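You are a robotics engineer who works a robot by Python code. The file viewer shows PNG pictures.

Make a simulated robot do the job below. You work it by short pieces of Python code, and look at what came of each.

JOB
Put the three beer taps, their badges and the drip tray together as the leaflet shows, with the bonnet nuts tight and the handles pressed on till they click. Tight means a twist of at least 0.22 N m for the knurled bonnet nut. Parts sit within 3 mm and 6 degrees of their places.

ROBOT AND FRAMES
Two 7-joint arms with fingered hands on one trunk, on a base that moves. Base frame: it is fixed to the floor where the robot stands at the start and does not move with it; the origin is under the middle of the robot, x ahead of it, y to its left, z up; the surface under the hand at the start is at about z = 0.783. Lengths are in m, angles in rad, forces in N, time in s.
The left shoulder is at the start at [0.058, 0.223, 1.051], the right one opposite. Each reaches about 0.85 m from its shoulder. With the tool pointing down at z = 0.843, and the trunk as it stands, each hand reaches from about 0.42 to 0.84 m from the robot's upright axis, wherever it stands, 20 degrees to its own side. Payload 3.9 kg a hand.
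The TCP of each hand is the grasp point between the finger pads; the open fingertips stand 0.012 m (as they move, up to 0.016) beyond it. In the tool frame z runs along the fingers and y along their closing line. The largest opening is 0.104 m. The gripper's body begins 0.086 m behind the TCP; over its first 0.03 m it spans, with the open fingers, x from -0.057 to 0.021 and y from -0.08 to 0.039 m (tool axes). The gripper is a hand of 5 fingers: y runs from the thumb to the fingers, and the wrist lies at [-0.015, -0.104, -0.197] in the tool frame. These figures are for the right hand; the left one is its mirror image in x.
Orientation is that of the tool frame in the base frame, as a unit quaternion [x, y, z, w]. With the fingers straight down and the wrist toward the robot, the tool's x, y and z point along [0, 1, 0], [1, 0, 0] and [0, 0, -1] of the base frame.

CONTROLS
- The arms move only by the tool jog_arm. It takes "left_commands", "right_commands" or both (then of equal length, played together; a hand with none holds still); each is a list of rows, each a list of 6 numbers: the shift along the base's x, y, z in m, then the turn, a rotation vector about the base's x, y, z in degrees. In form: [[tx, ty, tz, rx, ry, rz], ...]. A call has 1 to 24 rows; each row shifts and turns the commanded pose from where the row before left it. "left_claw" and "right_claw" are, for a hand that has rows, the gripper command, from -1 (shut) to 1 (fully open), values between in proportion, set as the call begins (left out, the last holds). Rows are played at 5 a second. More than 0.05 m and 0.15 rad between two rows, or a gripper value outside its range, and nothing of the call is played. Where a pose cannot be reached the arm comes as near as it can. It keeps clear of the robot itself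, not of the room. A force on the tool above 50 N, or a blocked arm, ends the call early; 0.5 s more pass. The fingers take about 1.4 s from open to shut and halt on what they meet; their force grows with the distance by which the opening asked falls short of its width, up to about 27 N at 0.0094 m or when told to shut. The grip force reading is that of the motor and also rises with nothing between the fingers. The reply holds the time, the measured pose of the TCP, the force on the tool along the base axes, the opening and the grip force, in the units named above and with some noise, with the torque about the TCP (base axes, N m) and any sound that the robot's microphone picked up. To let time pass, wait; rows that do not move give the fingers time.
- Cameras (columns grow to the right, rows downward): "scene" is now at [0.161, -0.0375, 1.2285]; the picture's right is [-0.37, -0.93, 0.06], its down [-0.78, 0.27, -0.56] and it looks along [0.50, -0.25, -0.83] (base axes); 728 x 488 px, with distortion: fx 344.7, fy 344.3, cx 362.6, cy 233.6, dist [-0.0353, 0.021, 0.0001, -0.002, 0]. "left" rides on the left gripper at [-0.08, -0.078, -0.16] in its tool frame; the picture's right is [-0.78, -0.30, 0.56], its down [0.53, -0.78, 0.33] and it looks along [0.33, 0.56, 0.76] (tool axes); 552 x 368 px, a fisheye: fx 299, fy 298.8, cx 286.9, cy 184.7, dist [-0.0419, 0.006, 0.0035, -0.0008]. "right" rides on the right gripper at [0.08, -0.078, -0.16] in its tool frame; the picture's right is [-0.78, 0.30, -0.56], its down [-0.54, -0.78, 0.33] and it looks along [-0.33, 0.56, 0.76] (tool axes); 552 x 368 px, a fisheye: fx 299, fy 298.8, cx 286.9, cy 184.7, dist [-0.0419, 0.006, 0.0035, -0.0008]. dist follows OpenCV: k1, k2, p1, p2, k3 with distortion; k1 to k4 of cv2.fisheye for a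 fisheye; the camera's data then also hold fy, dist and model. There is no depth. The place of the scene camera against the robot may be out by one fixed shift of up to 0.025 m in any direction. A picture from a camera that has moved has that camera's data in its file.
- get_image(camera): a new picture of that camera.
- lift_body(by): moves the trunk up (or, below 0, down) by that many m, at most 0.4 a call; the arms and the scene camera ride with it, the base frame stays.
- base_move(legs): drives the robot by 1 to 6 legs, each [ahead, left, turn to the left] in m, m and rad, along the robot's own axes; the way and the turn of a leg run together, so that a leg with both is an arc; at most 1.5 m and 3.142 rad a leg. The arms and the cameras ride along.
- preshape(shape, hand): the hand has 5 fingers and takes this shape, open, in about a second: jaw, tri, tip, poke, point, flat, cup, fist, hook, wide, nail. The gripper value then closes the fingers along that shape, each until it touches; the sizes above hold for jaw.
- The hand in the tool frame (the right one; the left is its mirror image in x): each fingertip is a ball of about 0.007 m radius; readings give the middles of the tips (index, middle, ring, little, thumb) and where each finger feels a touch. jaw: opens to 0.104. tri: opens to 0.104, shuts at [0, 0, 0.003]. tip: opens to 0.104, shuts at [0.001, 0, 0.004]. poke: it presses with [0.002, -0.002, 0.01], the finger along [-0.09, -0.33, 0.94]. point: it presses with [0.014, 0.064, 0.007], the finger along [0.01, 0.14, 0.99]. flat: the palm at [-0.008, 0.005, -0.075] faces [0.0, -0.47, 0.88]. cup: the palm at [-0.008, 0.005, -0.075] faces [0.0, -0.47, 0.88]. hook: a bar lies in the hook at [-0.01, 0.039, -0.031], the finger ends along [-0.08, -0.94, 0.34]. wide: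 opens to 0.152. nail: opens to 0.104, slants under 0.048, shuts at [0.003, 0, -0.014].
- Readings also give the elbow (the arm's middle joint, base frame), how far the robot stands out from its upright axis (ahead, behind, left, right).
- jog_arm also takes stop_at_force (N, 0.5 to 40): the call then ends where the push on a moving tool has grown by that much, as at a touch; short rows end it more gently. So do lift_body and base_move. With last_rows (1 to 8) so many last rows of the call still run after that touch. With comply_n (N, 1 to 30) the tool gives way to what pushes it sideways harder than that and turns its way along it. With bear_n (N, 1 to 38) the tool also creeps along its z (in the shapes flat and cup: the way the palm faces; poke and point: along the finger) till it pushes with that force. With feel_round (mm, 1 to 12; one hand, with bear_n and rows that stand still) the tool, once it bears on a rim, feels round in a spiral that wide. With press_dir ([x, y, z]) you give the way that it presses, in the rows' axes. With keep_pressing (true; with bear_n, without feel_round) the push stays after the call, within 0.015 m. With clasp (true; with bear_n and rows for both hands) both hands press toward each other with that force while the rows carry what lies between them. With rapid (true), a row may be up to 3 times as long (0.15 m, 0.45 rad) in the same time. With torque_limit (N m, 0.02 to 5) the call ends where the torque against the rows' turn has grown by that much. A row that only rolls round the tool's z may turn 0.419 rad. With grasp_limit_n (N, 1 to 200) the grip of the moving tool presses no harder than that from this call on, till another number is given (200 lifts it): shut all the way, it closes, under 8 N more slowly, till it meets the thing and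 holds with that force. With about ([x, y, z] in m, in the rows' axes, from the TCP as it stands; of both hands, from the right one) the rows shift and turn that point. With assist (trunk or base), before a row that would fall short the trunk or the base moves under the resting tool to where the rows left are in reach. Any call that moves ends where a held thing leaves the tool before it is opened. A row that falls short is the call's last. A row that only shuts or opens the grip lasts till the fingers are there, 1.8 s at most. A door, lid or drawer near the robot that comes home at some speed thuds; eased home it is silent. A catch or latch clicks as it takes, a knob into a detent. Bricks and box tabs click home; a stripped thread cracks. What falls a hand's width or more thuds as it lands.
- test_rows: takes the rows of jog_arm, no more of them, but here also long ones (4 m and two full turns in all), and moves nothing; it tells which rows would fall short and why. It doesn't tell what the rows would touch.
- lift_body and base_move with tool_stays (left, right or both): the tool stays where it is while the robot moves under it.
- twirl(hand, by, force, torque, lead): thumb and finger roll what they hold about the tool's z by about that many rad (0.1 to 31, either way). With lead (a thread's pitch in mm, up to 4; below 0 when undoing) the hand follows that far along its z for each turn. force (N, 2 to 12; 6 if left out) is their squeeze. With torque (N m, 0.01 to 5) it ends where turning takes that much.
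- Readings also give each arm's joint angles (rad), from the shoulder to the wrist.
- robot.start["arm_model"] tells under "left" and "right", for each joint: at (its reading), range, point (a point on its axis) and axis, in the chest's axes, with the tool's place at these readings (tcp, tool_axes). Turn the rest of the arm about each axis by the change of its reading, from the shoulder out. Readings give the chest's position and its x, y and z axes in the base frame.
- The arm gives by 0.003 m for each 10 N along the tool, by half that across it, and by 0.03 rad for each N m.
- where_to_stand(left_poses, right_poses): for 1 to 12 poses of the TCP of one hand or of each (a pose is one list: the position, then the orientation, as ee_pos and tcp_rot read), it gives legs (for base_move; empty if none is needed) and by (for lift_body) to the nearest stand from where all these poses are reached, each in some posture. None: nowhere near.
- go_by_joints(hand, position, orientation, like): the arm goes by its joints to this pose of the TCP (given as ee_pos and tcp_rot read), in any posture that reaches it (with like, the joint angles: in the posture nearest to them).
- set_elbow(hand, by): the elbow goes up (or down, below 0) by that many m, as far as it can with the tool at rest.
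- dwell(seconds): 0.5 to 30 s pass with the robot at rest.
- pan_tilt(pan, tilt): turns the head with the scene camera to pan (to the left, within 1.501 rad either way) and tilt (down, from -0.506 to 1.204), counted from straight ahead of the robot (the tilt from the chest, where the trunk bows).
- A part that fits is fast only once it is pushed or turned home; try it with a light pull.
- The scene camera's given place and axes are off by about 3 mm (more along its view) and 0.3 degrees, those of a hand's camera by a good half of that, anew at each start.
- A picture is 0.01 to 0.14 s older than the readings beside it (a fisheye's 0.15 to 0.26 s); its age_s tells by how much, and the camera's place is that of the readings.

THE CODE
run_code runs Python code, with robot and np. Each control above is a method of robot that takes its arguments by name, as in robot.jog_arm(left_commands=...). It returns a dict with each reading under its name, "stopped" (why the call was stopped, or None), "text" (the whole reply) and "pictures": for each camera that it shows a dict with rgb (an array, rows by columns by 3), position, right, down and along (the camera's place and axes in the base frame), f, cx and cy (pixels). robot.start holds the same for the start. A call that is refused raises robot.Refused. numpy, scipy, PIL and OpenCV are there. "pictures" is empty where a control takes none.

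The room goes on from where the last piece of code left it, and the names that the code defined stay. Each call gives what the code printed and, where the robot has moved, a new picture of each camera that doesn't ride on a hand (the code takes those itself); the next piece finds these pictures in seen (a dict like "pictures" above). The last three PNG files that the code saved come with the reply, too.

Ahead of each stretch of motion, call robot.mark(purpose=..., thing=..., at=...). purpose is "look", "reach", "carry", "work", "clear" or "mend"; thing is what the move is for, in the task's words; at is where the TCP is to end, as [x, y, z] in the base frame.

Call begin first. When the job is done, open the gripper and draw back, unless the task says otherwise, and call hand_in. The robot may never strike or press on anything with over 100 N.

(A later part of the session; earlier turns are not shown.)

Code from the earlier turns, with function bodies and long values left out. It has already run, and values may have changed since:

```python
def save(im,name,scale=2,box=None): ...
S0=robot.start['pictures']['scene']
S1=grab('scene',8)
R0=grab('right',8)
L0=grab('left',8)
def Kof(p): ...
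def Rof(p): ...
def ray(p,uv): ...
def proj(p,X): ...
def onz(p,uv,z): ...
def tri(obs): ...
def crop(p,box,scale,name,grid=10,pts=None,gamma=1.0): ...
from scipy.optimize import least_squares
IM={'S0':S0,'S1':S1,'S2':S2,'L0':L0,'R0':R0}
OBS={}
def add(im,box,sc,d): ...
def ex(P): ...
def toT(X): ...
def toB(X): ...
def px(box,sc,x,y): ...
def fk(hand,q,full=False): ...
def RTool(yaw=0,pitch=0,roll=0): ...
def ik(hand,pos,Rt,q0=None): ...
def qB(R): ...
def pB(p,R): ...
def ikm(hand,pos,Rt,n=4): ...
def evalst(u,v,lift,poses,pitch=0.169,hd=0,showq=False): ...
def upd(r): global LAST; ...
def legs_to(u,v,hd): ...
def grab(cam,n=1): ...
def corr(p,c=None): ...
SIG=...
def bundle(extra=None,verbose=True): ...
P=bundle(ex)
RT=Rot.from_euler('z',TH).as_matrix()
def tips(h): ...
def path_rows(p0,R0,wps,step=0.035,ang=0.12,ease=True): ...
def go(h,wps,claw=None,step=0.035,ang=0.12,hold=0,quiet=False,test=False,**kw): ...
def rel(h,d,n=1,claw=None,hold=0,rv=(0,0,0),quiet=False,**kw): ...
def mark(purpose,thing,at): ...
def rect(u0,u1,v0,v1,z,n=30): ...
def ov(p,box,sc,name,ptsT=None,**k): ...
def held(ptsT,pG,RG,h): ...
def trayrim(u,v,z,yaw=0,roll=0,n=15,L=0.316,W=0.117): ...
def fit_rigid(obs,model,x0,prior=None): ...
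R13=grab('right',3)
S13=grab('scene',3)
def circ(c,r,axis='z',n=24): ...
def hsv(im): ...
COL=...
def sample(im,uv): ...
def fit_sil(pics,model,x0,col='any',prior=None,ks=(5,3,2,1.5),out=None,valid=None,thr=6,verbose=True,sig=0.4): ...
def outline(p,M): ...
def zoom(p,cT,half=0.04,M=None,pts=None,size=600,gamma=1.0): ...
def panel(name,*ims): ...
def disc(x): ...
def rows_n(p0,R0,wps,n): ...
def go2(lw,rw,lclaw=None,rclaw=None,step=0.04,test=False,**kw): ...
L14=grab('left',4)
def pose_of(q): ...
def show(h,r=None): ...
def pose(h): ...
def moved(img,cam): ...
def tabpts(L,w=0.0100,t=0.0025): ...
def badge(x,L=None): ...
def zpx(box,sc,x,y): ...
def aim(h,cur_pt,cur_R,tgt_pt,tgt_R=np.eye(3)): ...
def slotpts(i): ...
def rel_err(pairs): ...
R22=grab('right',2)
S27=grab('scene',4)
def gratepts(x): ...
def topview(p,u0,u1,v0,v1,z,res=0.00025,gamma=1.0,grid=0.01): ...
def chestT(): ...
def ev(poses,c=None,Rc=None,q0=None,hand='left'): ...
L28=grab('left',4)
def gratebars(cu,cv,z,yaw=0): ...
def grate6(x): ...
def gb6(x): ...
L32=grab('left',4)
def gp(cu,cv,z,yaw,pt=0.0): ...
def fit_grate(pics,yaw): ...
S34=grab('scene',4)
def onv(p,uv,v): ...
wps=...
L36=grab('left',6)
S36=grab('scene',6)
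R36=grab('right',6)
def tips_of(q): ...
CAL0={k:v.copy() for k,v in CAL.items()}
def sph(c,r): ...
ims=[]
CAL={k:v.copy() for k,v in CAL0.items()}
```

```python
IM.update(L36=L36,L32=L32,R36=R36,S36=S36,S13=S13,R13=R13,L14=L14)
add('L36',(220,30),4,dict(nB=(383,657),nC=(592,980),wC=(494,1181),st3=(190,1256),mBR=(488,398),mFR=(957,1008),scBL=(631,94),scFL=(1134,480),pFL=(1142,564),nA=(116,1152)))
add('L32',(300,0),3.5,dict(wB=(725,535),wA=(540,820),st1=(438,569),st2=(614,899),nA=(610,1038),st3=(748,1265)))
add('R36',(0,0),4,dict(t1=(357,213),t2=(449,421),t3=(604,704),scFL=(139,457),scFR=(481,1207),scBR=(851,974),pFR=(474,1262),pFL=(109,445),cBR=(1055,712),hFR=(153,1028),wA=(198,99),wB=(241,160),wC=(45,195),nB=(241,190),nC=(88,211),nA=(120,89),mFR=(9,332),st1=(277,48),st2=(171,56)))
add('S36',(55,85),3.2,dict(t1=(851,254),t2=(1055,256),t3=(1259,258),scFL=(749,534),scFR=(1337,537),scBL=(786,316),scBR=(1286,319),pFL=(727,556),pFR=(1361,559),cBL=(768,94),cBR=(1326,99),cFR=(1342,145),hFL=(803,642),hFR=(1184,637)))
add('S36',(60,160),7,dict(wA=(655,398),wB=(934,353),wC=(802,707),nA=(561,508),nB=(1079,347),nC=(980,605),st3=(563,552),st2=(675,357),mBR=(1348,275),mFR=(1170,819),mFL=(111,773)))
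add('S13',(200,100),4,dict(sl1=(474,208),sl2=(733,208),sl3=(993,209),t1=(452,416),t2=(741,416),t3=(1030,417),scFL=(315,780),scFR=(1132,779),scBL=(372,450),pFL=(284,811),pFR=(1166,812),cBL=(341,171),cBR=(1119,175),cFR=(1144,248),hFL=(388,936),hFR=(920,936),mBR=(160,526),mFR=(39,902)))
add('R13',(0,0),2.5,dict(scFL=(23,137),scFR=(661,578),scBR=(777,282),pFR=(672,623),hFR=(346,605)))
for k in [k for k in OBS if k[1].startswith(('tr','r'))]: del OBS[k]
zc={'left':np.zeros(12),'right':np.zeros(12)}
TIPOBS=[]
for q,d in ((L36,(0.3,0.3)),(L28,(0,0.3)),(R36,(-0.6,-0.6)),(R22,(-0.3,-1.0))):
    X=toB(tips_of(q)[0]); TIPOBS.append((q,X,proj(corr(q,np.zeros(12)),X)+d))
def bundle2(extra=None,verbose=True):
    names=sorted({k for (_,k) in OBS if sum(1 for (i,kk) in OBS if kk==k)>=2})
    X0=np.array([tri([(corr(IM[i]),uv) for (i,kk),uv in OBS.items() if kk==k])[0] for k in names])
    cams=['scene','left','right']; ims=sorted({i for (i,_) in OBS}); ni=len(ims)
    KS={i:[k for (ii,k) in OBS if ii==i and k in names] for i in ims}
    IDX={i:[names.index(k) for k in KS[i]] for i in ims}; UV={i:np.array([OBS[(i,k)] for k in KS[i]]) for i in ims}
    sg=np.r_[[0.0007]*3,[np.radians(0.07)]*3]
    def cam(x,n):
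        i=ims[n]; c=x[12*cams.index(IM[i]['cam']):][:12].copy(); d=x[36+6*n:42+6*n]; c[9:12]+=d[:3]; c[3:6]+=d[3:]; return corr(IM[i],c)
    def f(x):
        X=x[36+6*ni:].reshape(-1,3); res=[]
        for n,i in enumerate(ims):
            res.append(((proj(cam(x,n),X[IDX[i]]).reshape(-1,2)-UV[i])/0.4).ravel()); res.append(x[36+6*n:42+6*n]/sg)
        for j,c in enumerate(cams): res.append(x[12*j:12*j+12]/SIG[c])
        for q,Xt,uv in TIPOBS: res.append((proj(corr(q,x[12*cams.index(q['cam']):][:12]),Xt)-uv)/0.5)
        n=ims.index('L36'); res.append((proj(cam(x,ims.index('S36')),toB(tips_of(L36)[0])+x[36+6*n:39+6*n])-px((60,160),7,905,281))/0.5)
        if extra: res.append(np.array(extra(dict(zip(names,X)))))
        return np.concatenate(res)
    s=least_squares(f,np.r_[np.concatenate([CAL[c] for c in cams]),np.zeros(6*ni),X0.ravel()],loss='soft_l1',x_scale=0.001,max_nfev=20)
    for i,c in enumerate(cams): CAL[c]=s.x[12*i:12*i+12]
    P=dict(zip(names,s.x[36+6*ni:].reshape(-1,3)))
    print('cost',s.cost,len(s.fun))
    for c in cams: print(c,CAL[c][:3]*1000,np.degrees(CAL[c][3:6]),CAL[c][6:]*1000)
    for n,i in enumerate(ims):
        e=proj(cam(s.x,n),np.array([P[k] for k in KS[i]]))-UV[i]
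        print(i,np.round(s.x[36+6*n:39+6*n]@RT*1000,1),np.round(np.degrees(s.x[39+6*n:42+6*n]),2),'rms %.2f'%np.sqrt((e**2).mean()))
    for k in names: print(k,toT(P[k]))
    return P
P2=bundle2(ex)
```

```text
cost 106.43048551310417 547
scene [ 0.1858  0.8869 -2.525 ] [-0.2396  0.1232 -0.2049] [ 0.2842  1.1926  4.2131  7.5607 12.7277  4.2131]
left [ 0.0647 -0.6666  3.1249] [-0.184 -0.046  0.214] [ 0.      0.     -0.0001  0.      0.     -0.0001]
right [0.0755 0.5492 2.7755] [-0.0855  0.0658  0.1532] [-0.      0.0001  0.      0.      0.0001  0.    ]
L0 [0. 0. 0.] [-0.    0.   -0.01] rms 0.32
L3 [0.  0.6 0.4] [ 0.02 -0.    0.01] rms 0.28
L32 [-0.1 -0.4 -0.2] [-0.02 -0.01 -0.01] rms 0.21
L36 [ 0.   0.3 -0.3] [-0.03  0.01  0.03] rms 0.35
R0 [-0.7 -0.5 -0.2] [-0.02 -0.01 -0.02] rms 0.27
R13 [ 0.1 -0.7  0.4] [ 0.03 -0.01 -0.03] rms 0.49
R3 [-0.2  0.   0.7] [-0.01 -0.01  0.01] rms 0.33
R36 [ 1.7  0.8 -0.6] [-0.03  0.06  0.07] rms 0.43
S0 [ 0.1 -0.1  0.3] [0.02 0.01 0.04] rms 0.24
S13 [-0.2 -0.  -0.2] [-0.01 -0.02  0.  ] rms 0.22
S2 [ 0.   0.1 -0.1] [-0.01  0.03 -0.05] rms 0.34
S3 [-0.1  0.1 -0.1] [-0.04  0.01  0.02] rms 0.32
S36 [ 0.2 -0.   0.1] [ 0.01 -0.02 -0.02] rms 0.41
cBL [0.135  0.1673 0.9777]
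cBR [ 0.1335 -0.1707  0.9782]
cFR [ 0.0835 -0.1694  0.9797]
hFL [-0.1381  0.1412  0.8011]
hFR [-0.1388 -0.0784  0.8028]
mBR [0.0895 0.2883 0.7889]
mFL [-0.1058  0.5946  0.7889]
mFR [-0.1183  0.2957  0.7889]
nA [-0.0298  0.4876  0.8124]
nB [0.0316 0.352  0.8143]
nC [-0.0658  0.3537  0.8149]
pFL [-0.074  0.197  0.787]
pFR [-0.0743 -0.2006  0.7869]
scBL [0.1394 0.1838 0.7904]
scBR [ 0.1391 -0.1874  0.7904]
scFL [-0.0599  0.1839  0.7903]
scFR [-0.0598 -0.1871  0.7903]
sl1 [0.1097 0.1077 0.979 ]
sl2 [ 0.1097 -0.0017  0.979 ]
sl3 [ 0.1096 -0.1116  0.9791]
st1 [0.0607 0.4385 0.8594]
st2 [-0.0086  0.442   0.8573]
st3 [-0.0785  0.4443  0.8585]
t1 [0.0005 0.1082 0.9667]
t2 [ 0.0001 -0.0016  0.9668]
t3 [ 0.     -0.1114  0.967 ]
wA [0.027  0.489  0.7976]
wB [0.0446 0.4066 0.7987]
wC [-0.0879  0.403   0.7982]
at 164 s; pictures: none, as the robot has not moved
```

```python
P=P2; PT={k:toT(v) for k,v in P.items()}
TAP={i:np.array([0.0002,-0.0016+0.1098*(2-i),0.9668]) for i in (1,2,3)}
ZM=0.7885
def cyl(u,v,z0,z1,r,r1=None,n=48): return np.vstack([circ([u,v,z0],r,'z',n),circ([u,v,z1],r if r1 is None else r1,'z',n)])
COL['notmat']=lambda h:~((h[:,0]>45)&(h[:,0]<95)&(h[:,1]>45))
views=[L36,L32,S36,L0,S0,R0,S13,R36]
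SP={}
for nm,(u,v) in dict(A=(-0.077,0.523),B=(-0.092,0.483),C=(0.006,0.404)).items():
    SP[nm]=fit_sil(views,lambda x:[cyl(x[0],x[1],ZM,x[2],x[3])],[u,v,0.809,0.0075],col='notmat',out='mat',ks=(4,3,2,1.5))
WA={}
for nm in 'ABC':
    WA[nm]=fit_sil(views,lambda x:[cyl(x[0],x[1],ZM,x[2],x[3])],np.r_[PT['w'+nm][:2],0.797,0.012],col='notmat',out='mat',ks=(3,2,1.5))
NU={}
for nm in 'ABC':
    NU[nm]=fit_sil(views,lambda x:[cyl(x[0],x[1],ZM,x[2],x[3])],np.r_[PT['n'+nm][:2],0.813,0.018],col='brass',ks=(3,2,1.5))
f=lambda x:[cyl(x[0],x[1],ZM,x[2],x[3])]
panel('a.png',*[np.vstack([zoom(q,np.r_[SP['C'][:2],0.8],0.02,f(SP['C']),size=280),zoom(q,np.r_[WA['B'][:2],0.795],0.02,f(WA['B']),size=280),zoom(q,np.r_[NU['A'][:2],0.8],0.03,f(NU['A']),size=280)]) for q in (L32,L36,S36,S13,R0)])
```

```text
sil [-0.0776  0.5224  0.8054  0.0067] n [(0, 0, 11), (1, 0, 50), (2, 0, 24), (3, 0, 8), (4, 0, 39), (5, 0, 13), (6, 0, 28), (7, 0, 6)] med res px 0.38
sil [-0.092   0.4851  0.8043  0.0065] n [(0, 0, 5), (1, 0, 23), (2, 0, 25), (3, 0, 17), (4, 0, 36), (5, 0, 12), (6, 0, 23), (7, 0, 8)] med res px 0.37
sil [0.0072 0.4056 0.806  0.0066] n [(0, 0, 38), (1, 0, 45), (2, 0, 21), (3, 0, 25), (4, 0, 34), (5, 0, 20), (6, 0, 28), (7, 0, 18)] med res px 0.55
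sil [0.0274 0.4904 0.7974 0.0116] n [(1, 0, 71), (2, 0, 16), (3, 0, 36), (4, 0, 32), (5, 0, 22), (6, 0, 34), (7, 0, 16)] med res px 0.21
sil [0.0461 0.4082 0.7975 0.0114] n [(0, 0, 39), (1, 0, 63), (2, 0, 23), (3, 0, 42), (4, 0, 42), (5, 0, 25), (6, 0, 27), (7, 0, 19)] med res px 0.28
sil [-0.0876  0.404   0.7976  0.0116] n [(0, 0, 55), (2, 0, 30), (3, 0, 43), (4, 0, 45), (5, 0, 23), (6, 0, 33), (7, 0, 19)] med res px 0.22
sil [-0.0297  0.4886  0.8097  0.0175] n [(0, 0, 66), (1, 0, 127), (2, 0, 59), (3, 0, 59), (4, 0, 77), (5, 0, 57), (6, 0, 65), (7, 0, 38)] med res px 0.24
sil [0.0328 0.3531 0.8095 0.0175] n [(0, 0, 104), (1, 0, 57), (2, 0, 60), (3, 0, 48), (4, 0, 78), (5, 0, 60), (6, 0, 65), (7, 0, 48)] med res px 0.27
sil [-0.0651  0.3547  0.8099  0.0177] n [(0, 0, 108), (2, 0, 63), (3, 0, 56), (4, 0, 85), (5, 0, 63), (6, 0, 73), (7, 0, 52)] med res px 0.30
at 164 s; pictures: a.png
```

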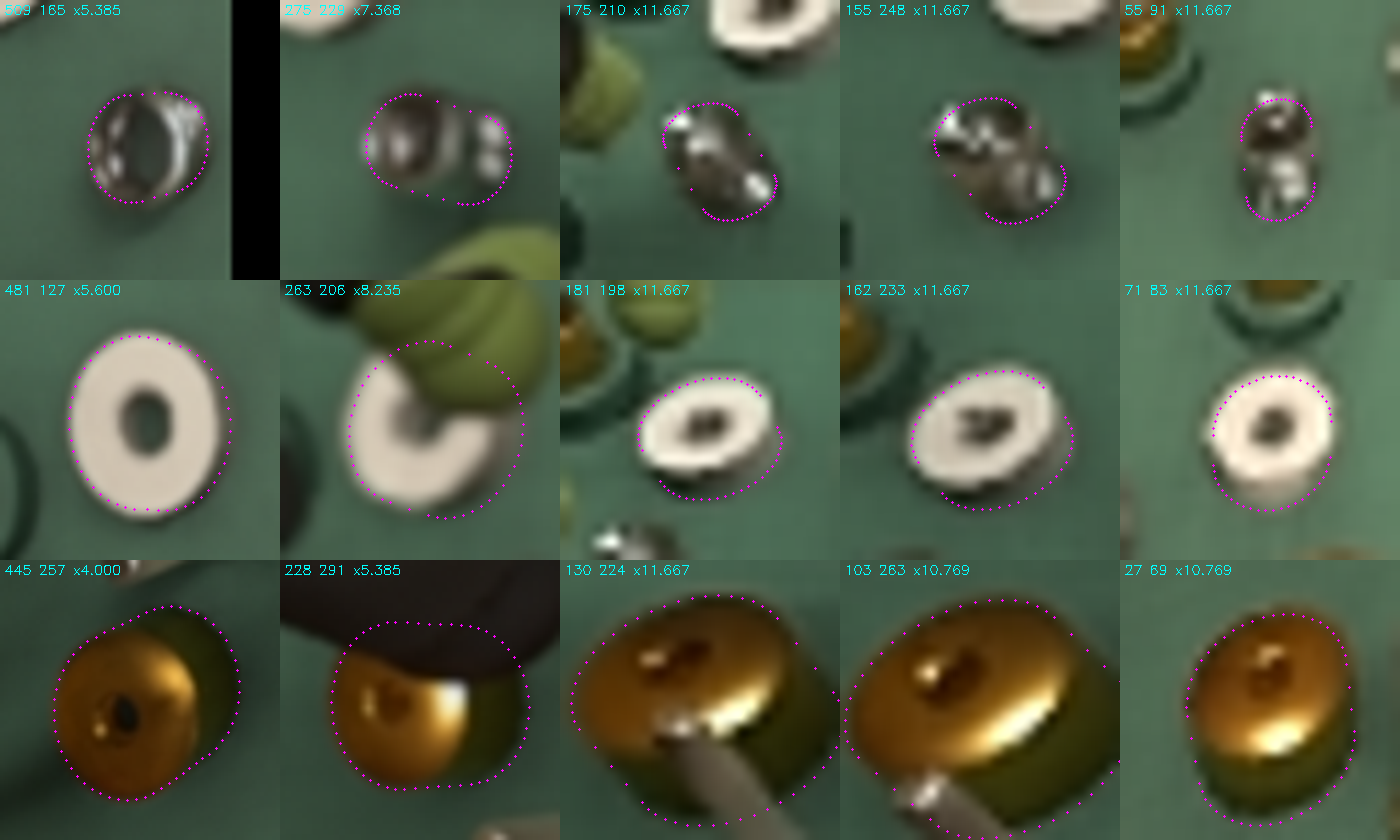

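```python
def stem(x,rr=None):
    u,v,zt,r,zp,rp=x; return [cyl(u,v,zp,zt,r),cyl(u,v,0.796,zp,rp)]
STM={}
for i in (1,2,3):
    STM[i]=fit_sil(views,stem,np.r_[PT['st%d'%i][:2],0.859,0.0035,0.81,0.0075],col=['notmat','brass'],ks=(3,2,1.5))
def handle(x):
    u,v,z0,zt,r0,r1=x; return [np.vstack([circ([u,v,z0],r0,'z',48),circ([u,v,zt-0.012],r1,'z',48),circ([u,v,zt-0.004],r1*0.8,'z',48),circ([u,v,zt],r1*0.45,'z',48)])]
HD={}
for nm,(u,v) in dict(blue=(0.063,0.549),yellow=(-0.005,0.554),red=(-0.074,0.559)).items():
    HD[nm]=fit_sil([L0,R0,S0,S1,S13,S27,S34,L14],handle,[u,v,0.805,0.897,0.008,0.0145],col=nm,ks=(5,3,2,1.5))
panel('a.png',*[np.vstack([zoom(q,np.r_[STM[2][:2],0.825],0.045,stem(STM[2]),size=350),zoom(q2,np.r_[HD['yellow'][:2],0.845],0.065,handle(HD['yellow']),size=350)]) for q,q2 in ((L32,S0),(S13,S13),(R0,R0),(L14,L14))])
def tapm(i): 
    t=TAP[i]; return np.vstack([circ(t,0.0122),circ(t,0.009),circ(t-[0,0,0.0135],0.016)])
panel('b.png',*[zoom(q,TAP[i]-[0,0,0.005],0.025,pts=tapm(i),size=350) for q,i in ((R36,3),(R13,3),(R22,2),(R0,2))])
```

```text
sil [0.0612 0.4393 0.8549 0.004  0.8094 0.008 ] n [(1, 0, 38), (1, 1, 47), (2, 0, 1), (2, 1, 22), (3, 0, 16), (3, 1, 12), (4, 0, 5), (4, 1, 31), (5, 0, 17), (5, 1, 19), (6, 0, 9), (6, 1, 22), (7, 0, 19), (7, 1, 17)] med res px 0.32
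sil [-0.0086  0.4423  0.8571  0.004   0.8082  0.0085] n [(1, 0, 46), (1, 1, 47), (2, 0, 8), (2, 1, 26), (3, 0, 7), (3, 1, 14), (4, 0, 21), (4, 1, 30), (5, 0, 20), (5, 1, 24), (6, 0, 7), (6, 1, 28), (7, 0, 21), (7, 1, 17)] med res px 0.31
sil [-0.0786  0.4444  0.8584  0.004   0.8098  0.008 ] n [(0, 0, 50), (0, 1, 40), (1, 0, 26), (1, 1, 23), (2, 0, 14), (2, 1, 24), (3, 0, 6), (3, 1, 11), (4, 0, 20), (4, 1, 36), (5, 0, 16), (5, 1, 23), (6, 0, 23), (6, 1, 29), (7, 0, 17), (7, 1, 13)] med res px 0.28
sil [0.0657 0.554  0.8099 0.8912 0.0089 0.0152] n [(0, 0, 81), (1, 0, 74), (2, 0, 117), (3, 0, 104), (4, 0, 95), (5, 0, 98), (7, 0, 57)] med res px 0.24
sil [-0.0041  0.5569  0.8104  0.8912  0.0095  0.0152] n [(0, 0, 71), (1, 0, 76), (2, 0, 140), (3, 0, 123), (4, 0, 111), (5, 0, 112), (6, 0, 16), (7, 0, 69)] med res px 0.24
sil [-0.0728  0.5616  0.8072  0.8888  0.0088  0.0158] n [(0, 0, 4), (1, 0, 59), (2, 0, 131), (3, 0, 104), (4, 0, 89), (5, 0, 89), (6, 0, 70)] med res px 0.18
at 164 s; pictures: a.png, b.png
```

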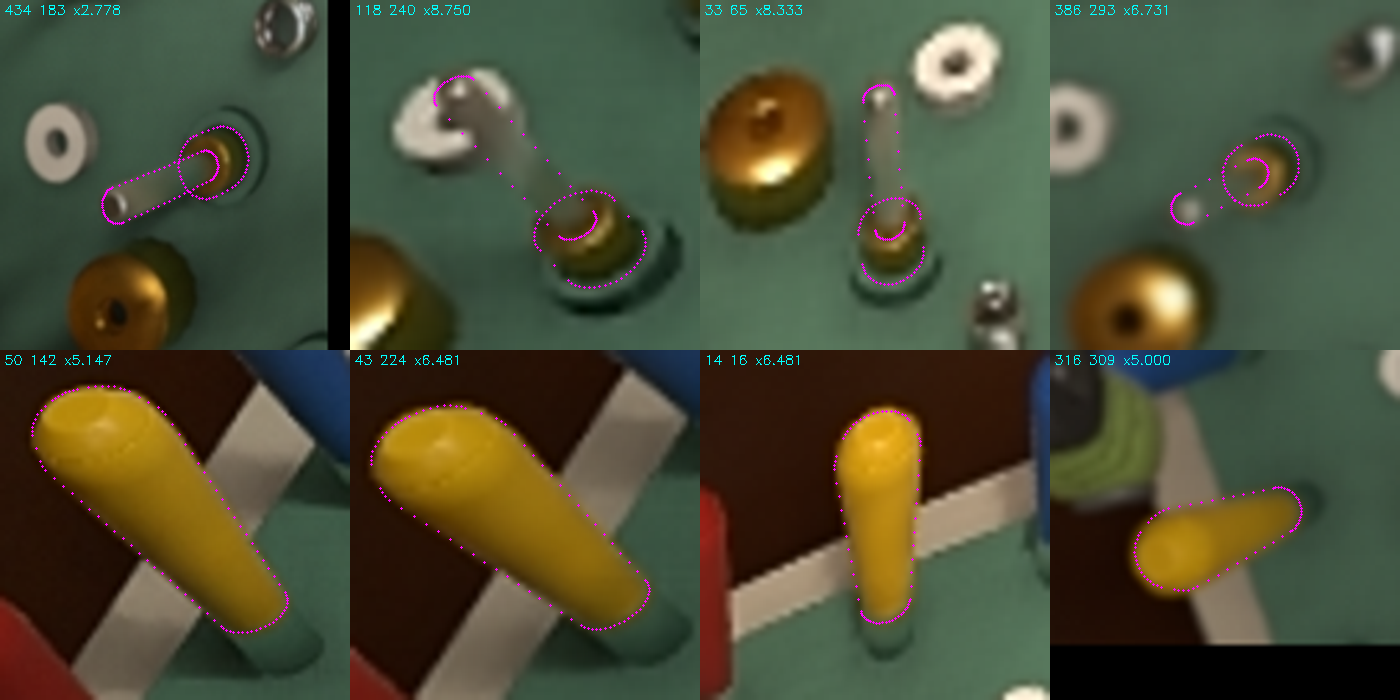

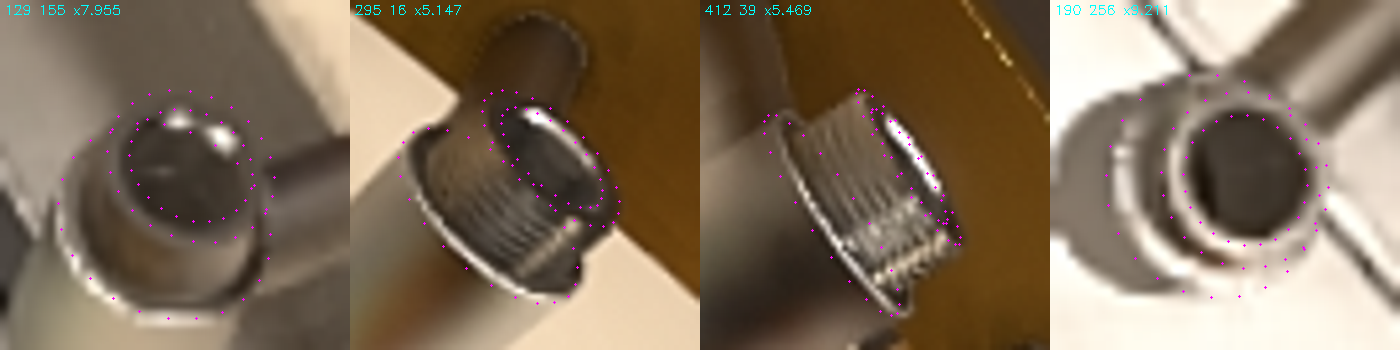

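```python
def claw_of(w): return 2*w/0.104-1
mark('reach','spring',[-0.092,0.485,0.8055])
RS=RTool(0,0,5)
go('left',[([-0.085,0.475,0.895],RS),([-0.092,0.4845,0.86],None),([-0.092,0.4845,0.828],None)],step=0.03,hold=2,claw=claw_of(0.030))
L37=grab('left',5); S37=grab('scene',3)
fs=lambda x:[cyl(x[0],x[1],ZM,0.8065,0.007)]
x=fit_sil([L37],fs,SP['B'][:2],col='notmat',out='mat',ks=(4,3,2,1.5))
print('rel to cam pose',x-pose_of(L37)[0][:2]); print(tips_of(L37))
panel('a.png',zoom(L37,np.r_[x,0.81],0.06,fs(x),pts=tips_of(L37),size=700,gamma=0.7),zoom(S37,np.r_[x,0.84],0.1,fs(x),pts=tips('left'),size=700,gamma=0.7))
```

```text
left t166.3 pos [-0.0912  0.4843  0.8285] (rd [ 0.  -0.3 -1.1] ) ypr [0.1 0.3 5.1] F [-0.  -0.2 -0.4] M [ 0.02 -0.    0.01] w 0.0289 gf 0.1 elb [-0.46  0.56  1.15] q [ 1.65  1.37 -2.03  1.72 -2.14  0.61 -2.47] 
   | left_mean force: [0.18, 0.18, -0.5]
sil [-0.0927  0.4837] n [(0, 0, 67)] med res px 0.36
rel to cam pose [-0.0015 -0.0009]
[[-0.0688  0.4847  0.8261]
 [-0.0956  0.4878  0.877 ]
 [-0.0983  0.5044  0.8868]
 [-0.0994  0.5139  0.8951]
 [-0.1139  0.485   0.8269]]
at 166 s; pictures: scene, a.png
```

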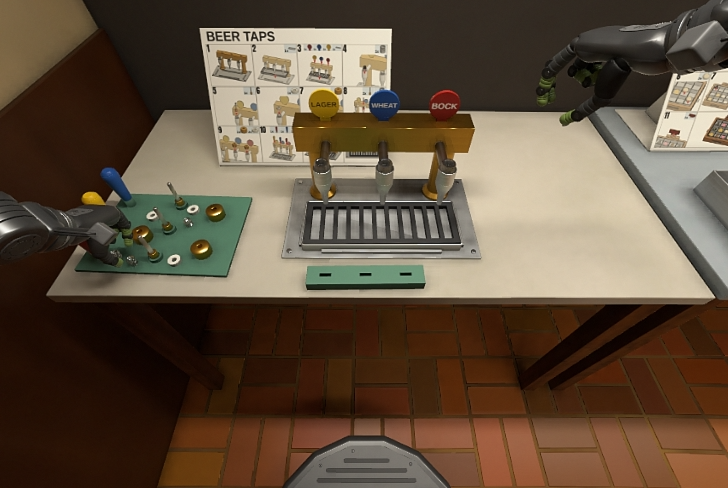

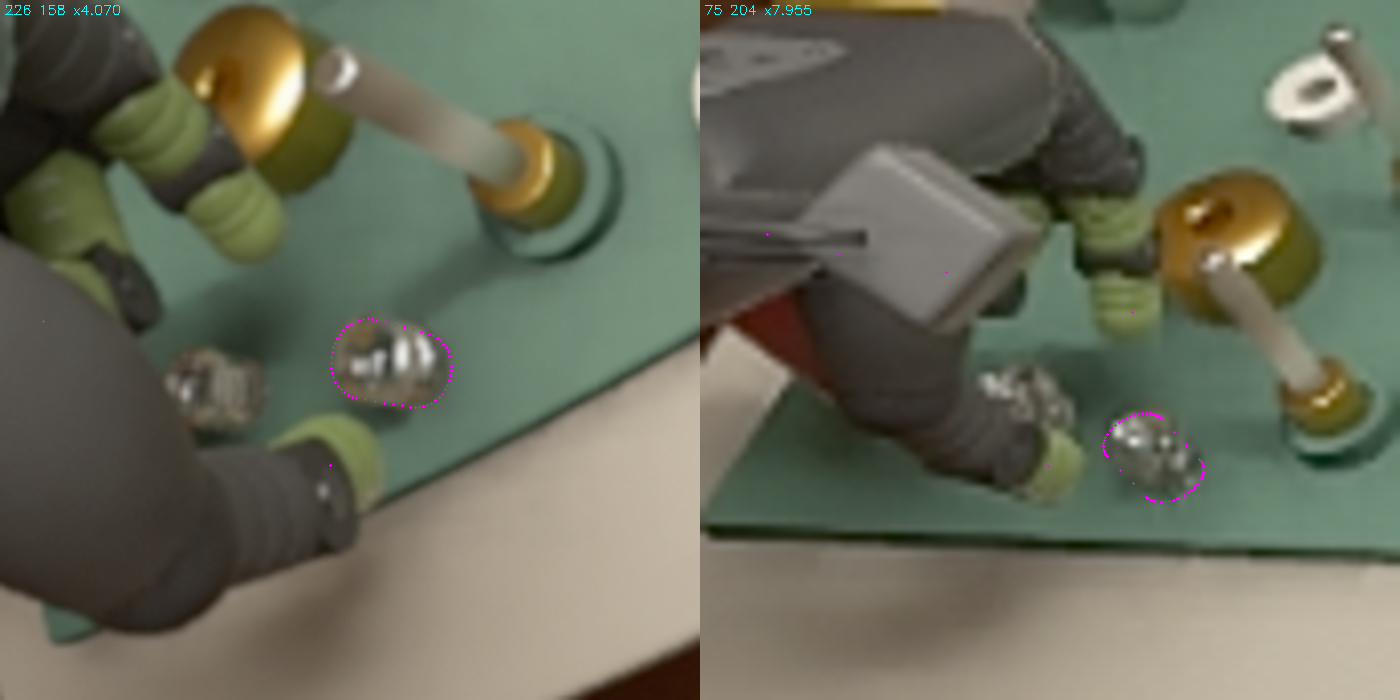

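```python
show('left'); show('right')
pl=grab('left'); pr=grab('right')
from PIL import Image
Image.fromarray(pl['rgb']).resize((1104,736)).save('l.png')
Image.fromarray(pr['rgb']).resize((1104,736)).save('r.png')
```

```text
left t166.3 pos [-0.0912  0.4843  0.8285] (rd [ 0.  -0.3 -1.1] ) ypr [0.1 0.3 5.1] F [-0.  -0.2 -0.4] M [ 0.02 -0.    0.01] w 0.0289 gf 0.1 elb [-0.46  0.56  1.15] q [ 1.65  1.37 -2.03  1.72 -2.14  0.61 -2.47] 
   | left_mean force: [0.18, 0.18, -0.5]
right t166.3 pos [-0.022  -0.239   1.0869] (rd [0.8 0.4 0.3] ) ypr [30.2 14.9  1.1] F [ 0.1  0.  -1.1] M [-0.03  0.02 -0.04] w 0.0276 gf 0.0 elb [-0.39 -0.49  1.17] q [ 1.68  1.14 -1.36  1.77 -1.58  0.93 -3.  ] 
   | right_mean force: [0.05, 0.28, 0.28]
at 166 s; pictures: l.png, r.png
```

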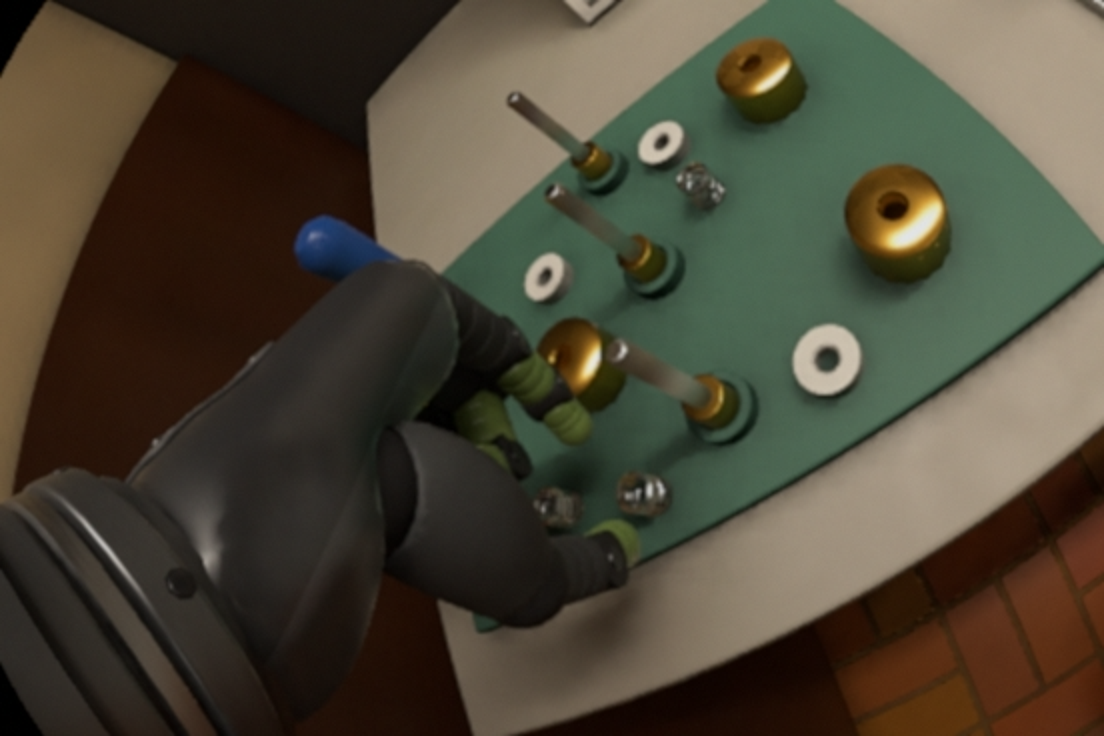

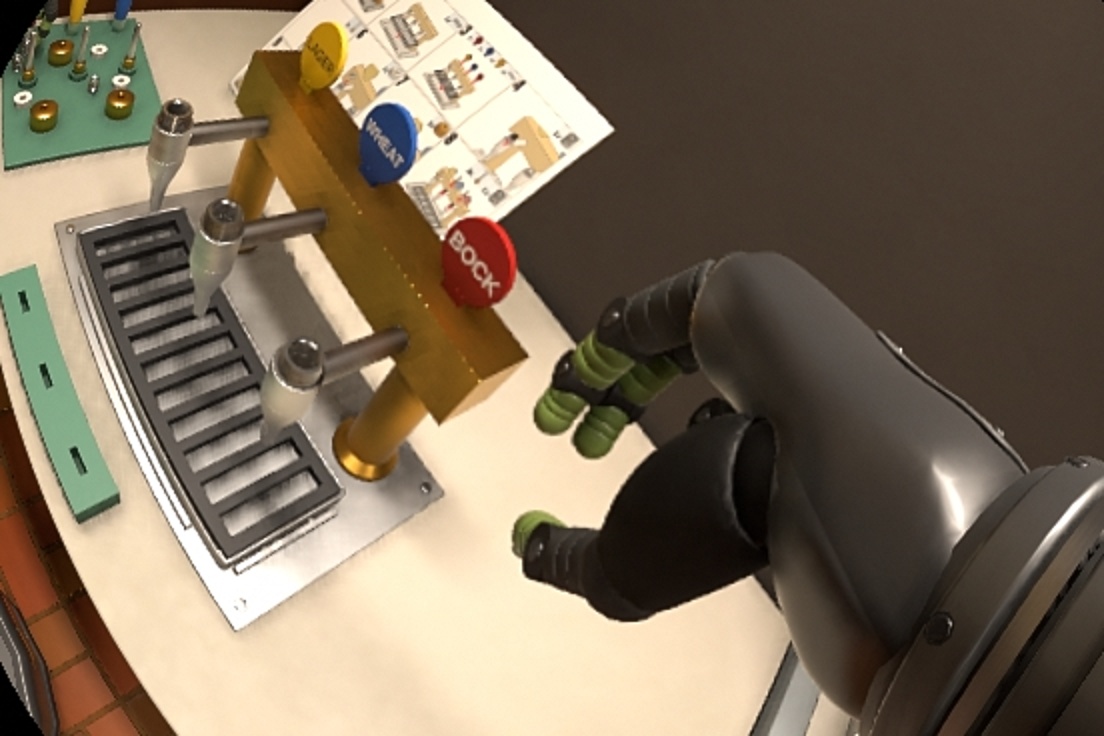

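```python
print(tips('left').round(4))
r=rel('left',(-0.0013,-0.0011,-0.0225),n=3,hold=2,stop_at_force=4)
print(tips('left').round(4))
pl=grab('left',3)
print(pose_of(pl)[0], tips_of(pl).round(4))
c=np.array([-0.0927,0.4837,0.80])
panel('a.png',zoom(pl,c,0.04,pts=tips_of(pl)),zoom(grab('right',3),c,0.05))
```

```text
[[-0.0688  0.4844  0.8251]
 [-0.0956  0.4875  0.8759]
 [-0.0983  0.5041  0.8858]
 [-0.0994  0.5136  0.894 ]
 [-0.1139  0.4847  0.8258]]
left t167.8 pos [-0.0911  0.4838  0.8059] (rd [ 0.3 -0.3 -0.3] ) ypr [0.  0.1 5.1] F [ 0.2 -0.7 -0.8] M [ 0.02 -0.    0.  ] w 0.0289 gf 0.1 elb [-0.45  0.56  1.15] q [ 1.59  1.34 -2.03  1.69 -2.2   0.56 -2.4 ] 
   | left_mean force: [0.16, 0.15, 0.24]
[[-0.0687  0.4839  0.8024]
 [-0.0954  0.4871  0.8533]
 [-0.098   0.5037  0.8631]
 [-0.0992  0.5132  0.8714]
 [-0.1138  0.4842  0.8032]]
[-0.0914  0.4841  0.8061] [[-0.069   0.4842  0.8027]
 [-0.0957  0.4873  0.8536]
 [-0.0983  0.5039  0.8634]
 [-0.0994  0.5134  0.8717]
 [-0.1141  0.4845  0.8035]]
at 168 s; pictures: scene, a.png
```

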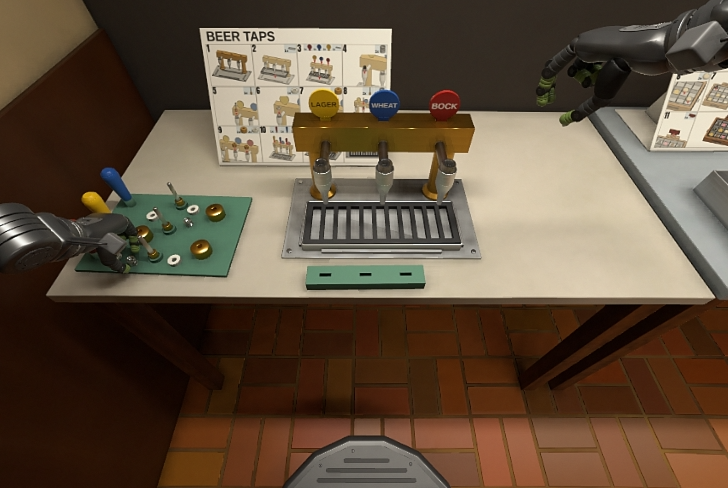

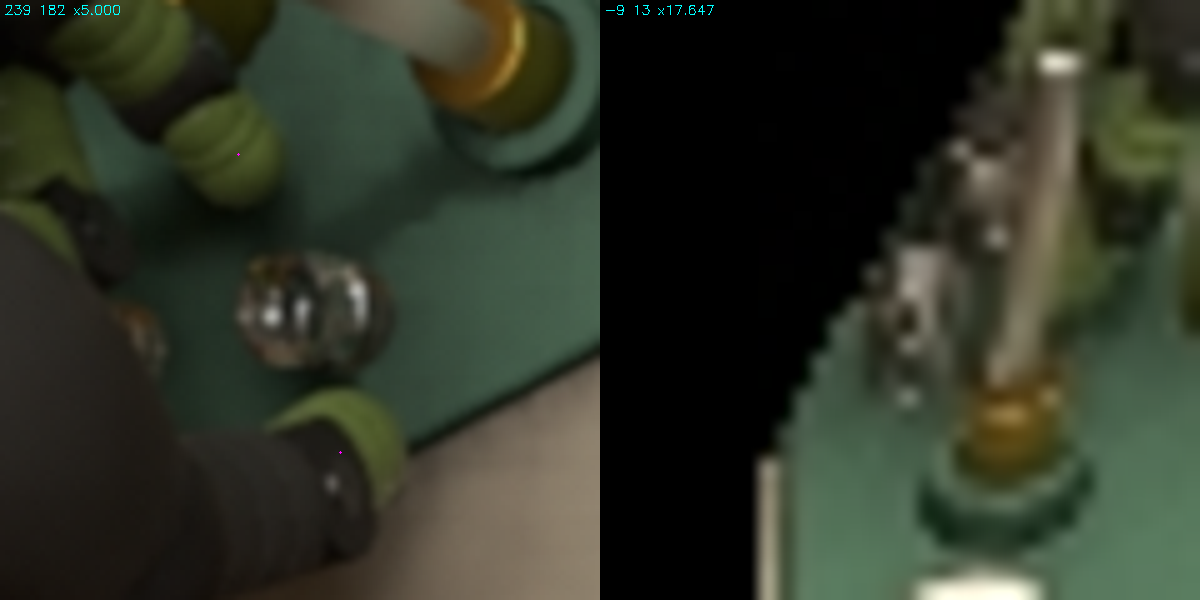

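```python
r=rel('left',(0,0,0),n=1,claw=-1,grasp_limit_n=6)
print(r['text'][-900:])
r=robot.dwell(seconds=0.5); upd(r); show('left')
print(tips('left').round(4))
pl=grab('left',3)
panel('a.png',zoom(pl,c,0.04,pts=tips_of(pl)),zoom(grab('scene',3),c,0.05))
```

```text
left t169.4 pos [-0.0911  0.484   0.8059] (rd [ 0.3 -0.3 -0.2] ) ypr [0.  0.1 5.2] F [-0.1  0.5  0.3] M [-0.01 -0.02 -0.02] w 0.0105 gf 6.3 elb [-0.45  0.56  1.15] q [ 1.59  1.34 -2.03  1.69 -2.2   0.56 -2.4 ] 
   | left_mean force: [0.36, -0.05, 0.25]
   | left_touch: [[-0.001, 0.0055, 0.0036], -, -, -, [-0.0008, -0.0083, 0.003]]
2168, 0.38, 1.1481]
right_ee_pos: [0.304, -0.5229, 1.0869]
right_tcp_rot: [0.654, 0.746, 0.104, 0.077]
right_ft_force: [0.5, 0.8, -0.6]
right_mean force: [0.19, 0.0, 0.02]
right_torque: [-0.01, 0.0, 0.02]
right_gripper_width: 0.0276
right_gripper_force: 0.0
right_shape: tri
right_fingertips: [[0.009, 0.0198, 0.0037], [-0.008, 0.0199, 0.0041], [-0.0248, -0.0072, -0.056], [-0.0371, -0.0085, -0.0614], [-0.0001, -0.0207, 0.0028]]
right_joint angles: [1.682, 1.14, -1.361, 1.77, -1.585, 0.927, -3.0]
right_elbow: [-0.1367, -0.6096, 1.173]
left joints allow a turn about the tool's z of: [0.0, -5.934]
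trunk travel left (down, up): [-0.277, 0.115]
robot x, y, heading: [-0.1, -0.0675, -0.396]
stands out: [0.598, 0.381, 0.603, 0.582]
chest position: [-0.1122, -0.0637, 1.1611]
chest axes: [[0.9206, -0.3871, -0.0506], [0.3876, 0.9218, -0.0004], [0.0468, -0.0192, 0.9987]]
head pan, tilt: [-0.002, 0.85]
left t169.9 pos [-0.091   0.4839  0.8059] (rd [ 0.3 -0.3 -0.2] ) ypr [0.  0.1 5.2] F [0.  0.2 0.7] M [0.02 0.01 0.01] w 0.0104 gf 6.2 elb [-0.45  0.56  1.15] q [ 1.59  1.34 -2.03  1.69 -2.2   0.56 -2.4 ] 
   | left_mean force: [-0.27, -0.41, 0.09]
   | left_touch: [[-0.0006, 0.0055, 0.0038], -, -, -, [0.0002, -0.0094, 0.0032]]
[[-0.0802  0.4832  0.8026]
 [-0.0947  0.4871  0.8627]
 [-0.0971  0.5026  0.8719]
 [-0.0971  0.5136  0.8792]
 [-0.105   0.484   0.8025]]
at 170 s; pictures: scene, a.png
```

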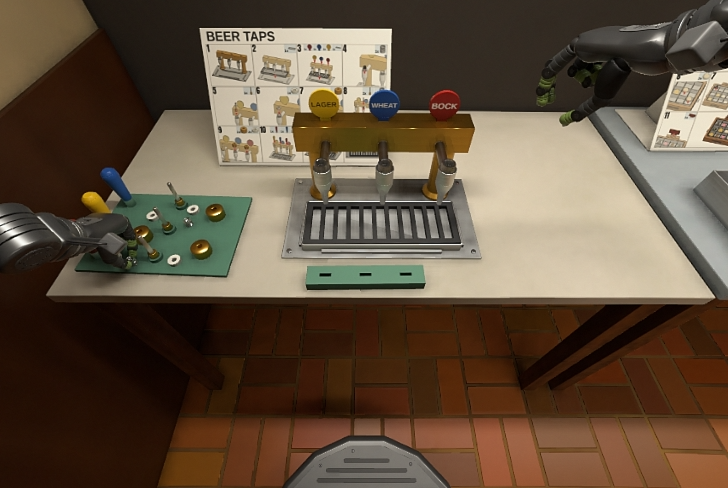

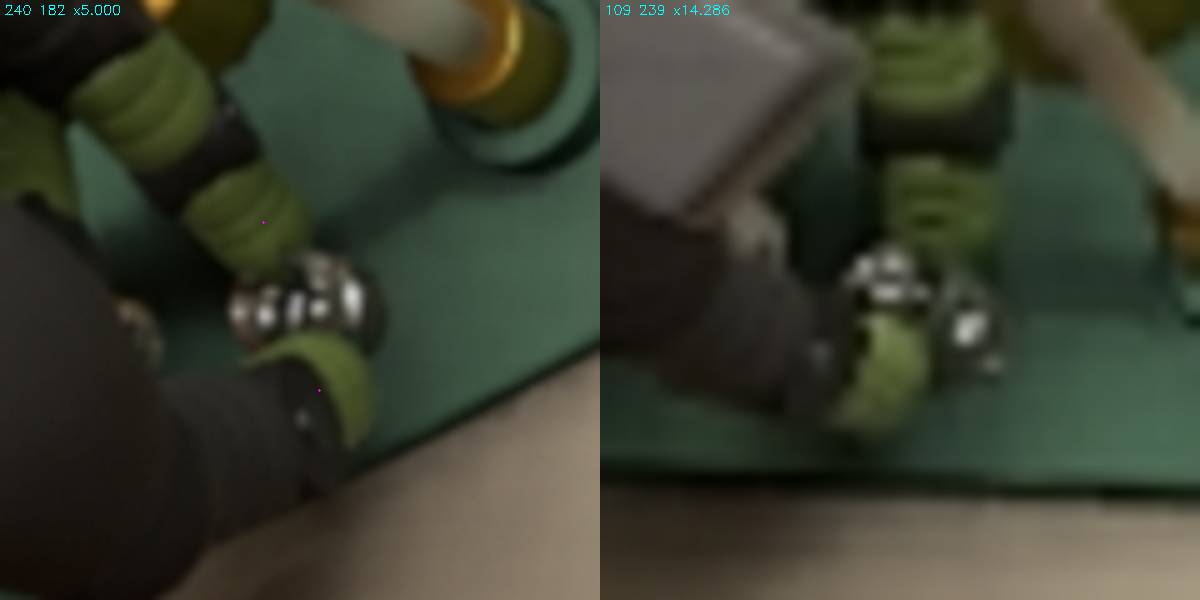

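```python
p,R=pose('left')
off=np.array([-0.0002,-0.002,0.0035])   # spring axis in tool frame at the grip height
R1=RTool(-20,0,5)
g=np.array(TAP[1])+[0,0,0.0174-0.0035+0.012]
pt=g-R1@off
print(TAP,pt)
W=[(p+[0,0,0.03],R),(p+[0,-0.003,0.095],R),(np.array([-0.05,0.33,0.99]),RTool(-8,0,5)),(pt+[-0.005,0.03,0.012],R1),(pt,R1)]
go('left',W,test=True)
mark('carry','spring',pt)
r=go('left',W,hold=2,step=0.04)
print(r['text'][:1200])
pl=grab('left',3); pr=grab('right',3); ps=grab('scene',3)
c=np.array(TAP[1])+[0,0,0.01]
panel('a.png',zoom(pl,c,0.04,pts=np.vstack([tips_of(pl),circ(TAP[1][0],TAP[1][1],TAP[1][2],0.009)])),zoom(pr,c,0.04,pts=circ(TAP[1][0],TAP[1][1],TAP[1][2],0.009)),zoom(ps,c,0.04,pts=circ(TAP[1][0],TAP[1][1],TAP[1][2],0.009)))
```

```text
{1: array([0.0002, 0.1082, 0.9668]), 2: array([ 0.0002, -0.0016,  0.9668]), 3: array([ 0.0002, -0.1114,  0.9668])} [0.002  0.1074 0.9962]
16 every row is in reach
left fingertips at the last pose, as now bent (base frame): [[0.467, -0.22, 0.992], [0.46, -0.209, 1.054], [0.469, -0.195, 1.062], [0.476, -0.187, 1.069], [0.45, -0.203, 0.993]]
left t173.8 pos [0.0029 0.1083 0.9964] (rd [ 0.1  1.1 -0.9] ) ypr [-19.9  -0.3   4.8] F [-0.1 -0.5  0.4] M [0.01 0.   0.02] w 0.0086 gf 6.4 elb [-0.26  0.4   1.22] q [ 1.83  0.55 -1.76  1.64 -1.92  1.08 -2.3 ] 
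   | left_mean force: [0.16, -0.24, -0.04]
   | left_touch: [[-0.0005, 0.0062, 0.004], -, -, -, [-0.0007, -0.0082, 0.0028]]
clock: 173.8
left_ee_pos: [0.4618, -0.2117, 0.9955]
left_tcp_rot: [0.916, 0.399, 0.037, -0.019]
left_ft_force: [-0.3, -0.4, 0.4]
left_mean force: [0.16, -0.24, -0.04]
left_torque: [0.01, 0.0, 0.02]
left_gripper_width: 0.0086
left_gripper_force: 6.4
left_shape: tip
left_fingertips: [[-0.0016, 0.0109, 0.0042], [0.008, -0.0015, -0.0583], [0.0255, -0.0046, -0.0659], [0.0368, -0.006, -0.0707], [-0.001, -0.0141, 0.0027]]
left_touch: [[-0.0005, 0.0062, 0.004], -, -, -, [-0.0007, -0.0082, 0.0028]]
left_joint angles: [1.831, 0.546, -1.758, 1.635, -1.922, 1.075, -2.295]
left_elbow: [0.3317, 0.1569, 1.2218]
right_ee_pos: [0.303, -0.5248, 1.0867]
right_tcp_rot: [0.654, 0.746, 0.104, 0.077]
right_ft_force: [0.5, 0.0, 0.3]
right_mean force: [0.17, 0.03, -0.18]
right_torque: [0.04, 0.0, 0.02]
right_gripper_width: 0.0276
right_gripper_force: 0.0
right_shape: tri
right_fingertips: [[0.009, 0.0198, 0.0037], [-0.008, 0.0199, 0.0041], [-0.0248, -0.0072, -0.056], [-0.0371, -0.0085, -0.0614], [-0.0001, -0.0207, 0.0028]]
right_joint angles: [1.705, 1.145, -1.395, 1.772, -1.58, 0.911, -2.998]
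right_elbow: [-0.1359, -0.6115, 1.1796]
left joints allow a turn about the tool's z of: [0.349, -2.269]
trunk trav
Traceback (most recent call last):
  File "code92", line 14, in <module>
    panel('a.png',zoom(pl,c,0.04,pts=np.vstack([tips_of(pl),circ(TAP[1][0],TAP[1][1],TAP[1][2],0.009)])),zoom(pr,c,0.04,pts=circ(TAP[1][0],TAP[1][1],TAP[1][2],0.009)),zoom(ps,c,0.04,pts=circ(TAP[1][0],TAP[1][1],TAP[1][2],0.009)))
                                                            ~~~~^^^^^^^^^^^^^^^^^^^^^^^^^^^^^^^^^^^^^
  File "code35", line 9, in circ
    t=np.linspace(0,2*np.pi,n,endpoint=False); a,b=np.cos(t)*r,np.sin(t)*r; z=0*t
TypeError: 'float' object cannot be interpreted as an integer
at 174 s; pictures: scene
```

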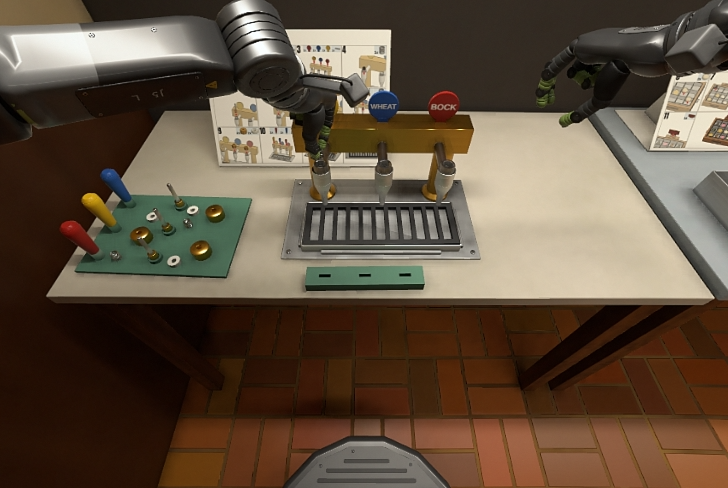

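```python
def ring(c,r,n=40):
    t=np.linspace(0,2*np.pi,n,endpoint=False); return np.c_[c[0]+r*np.cos(t),c[1]+r*np.sin(t),c[2]+0*t]
rg=ring(TAP[1],0.009)
panel('a.png',zoom(pl,c,0.04,pts=np.vstack([tips_of(pl),rg])),zoom(pr,c,0.04,pts=rg),zoom(ps,c,0.04,pts=rg))
print(pose_of(pl)[0])
```

```text
[0.0029 0.1072 0.9972]
at 174 s; pictures: a.png
```

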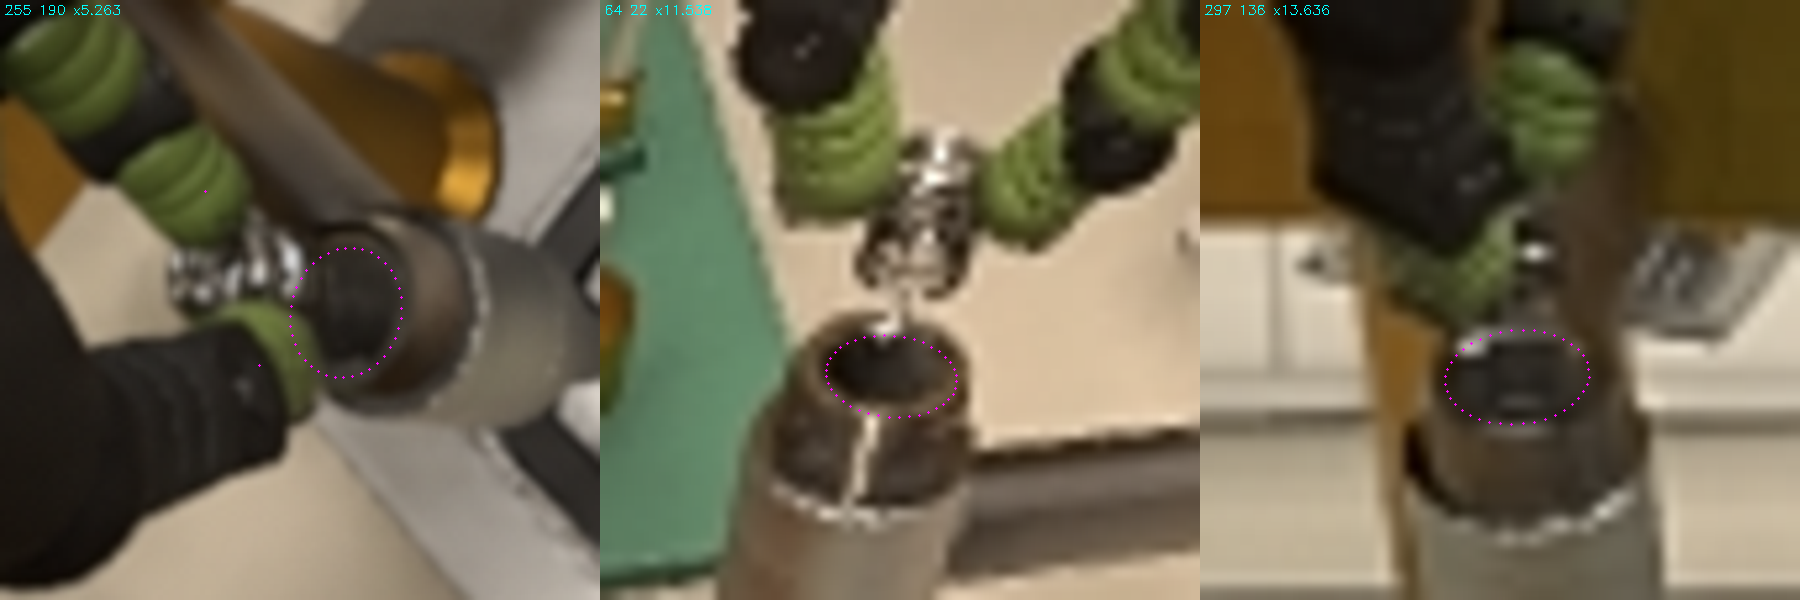

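```python
pl=grab('left',6); pr=grab('right',6); ps=grab('scene',6)
c=np.array(TAP[1])+[0,0,0.013]
axis=np.array([TAP[1]+[0,0,z] for z in np.arange(0,0.036,0.004)])
panel('a.png',zoom(pl,c,0.028,size=800,gamma=0.7,pts=np.vstack([axis,ring(TAP[1],0.012)])),zoom(pr,c,0.028,size=800,gamma=0.8,pts=np.vstack([axis,ring(TAP[1],0.012)])))
panel('b.png',zoom(ps,c,0.028,size=800,gamma=0.6,pts=np.vstack([axis,ring(TAP[1],0.012)])))
print(tips('left'), tips_of(pl))
```

```text
[[ 0.0127  0.1034  0.992 ]
 [ 0.0029  0.1116  1.0551]
 [ 0.0057  0.1285  1.0642]
 [ 0.0081  0.1392  1.0699]
 [-0.0106  0.1124  0.9937]] [[ 0.0127  0.1023  0.9928]
 [ 0.0028  0.1105  1.056 ]
 [ 0.0057  0.1274  1.065 ]
 [ 0.0081  0.138   1.0708]
 [-0.0107  0.1113  0.9945]]
at 174 s; pictures: a.png, b.png
```

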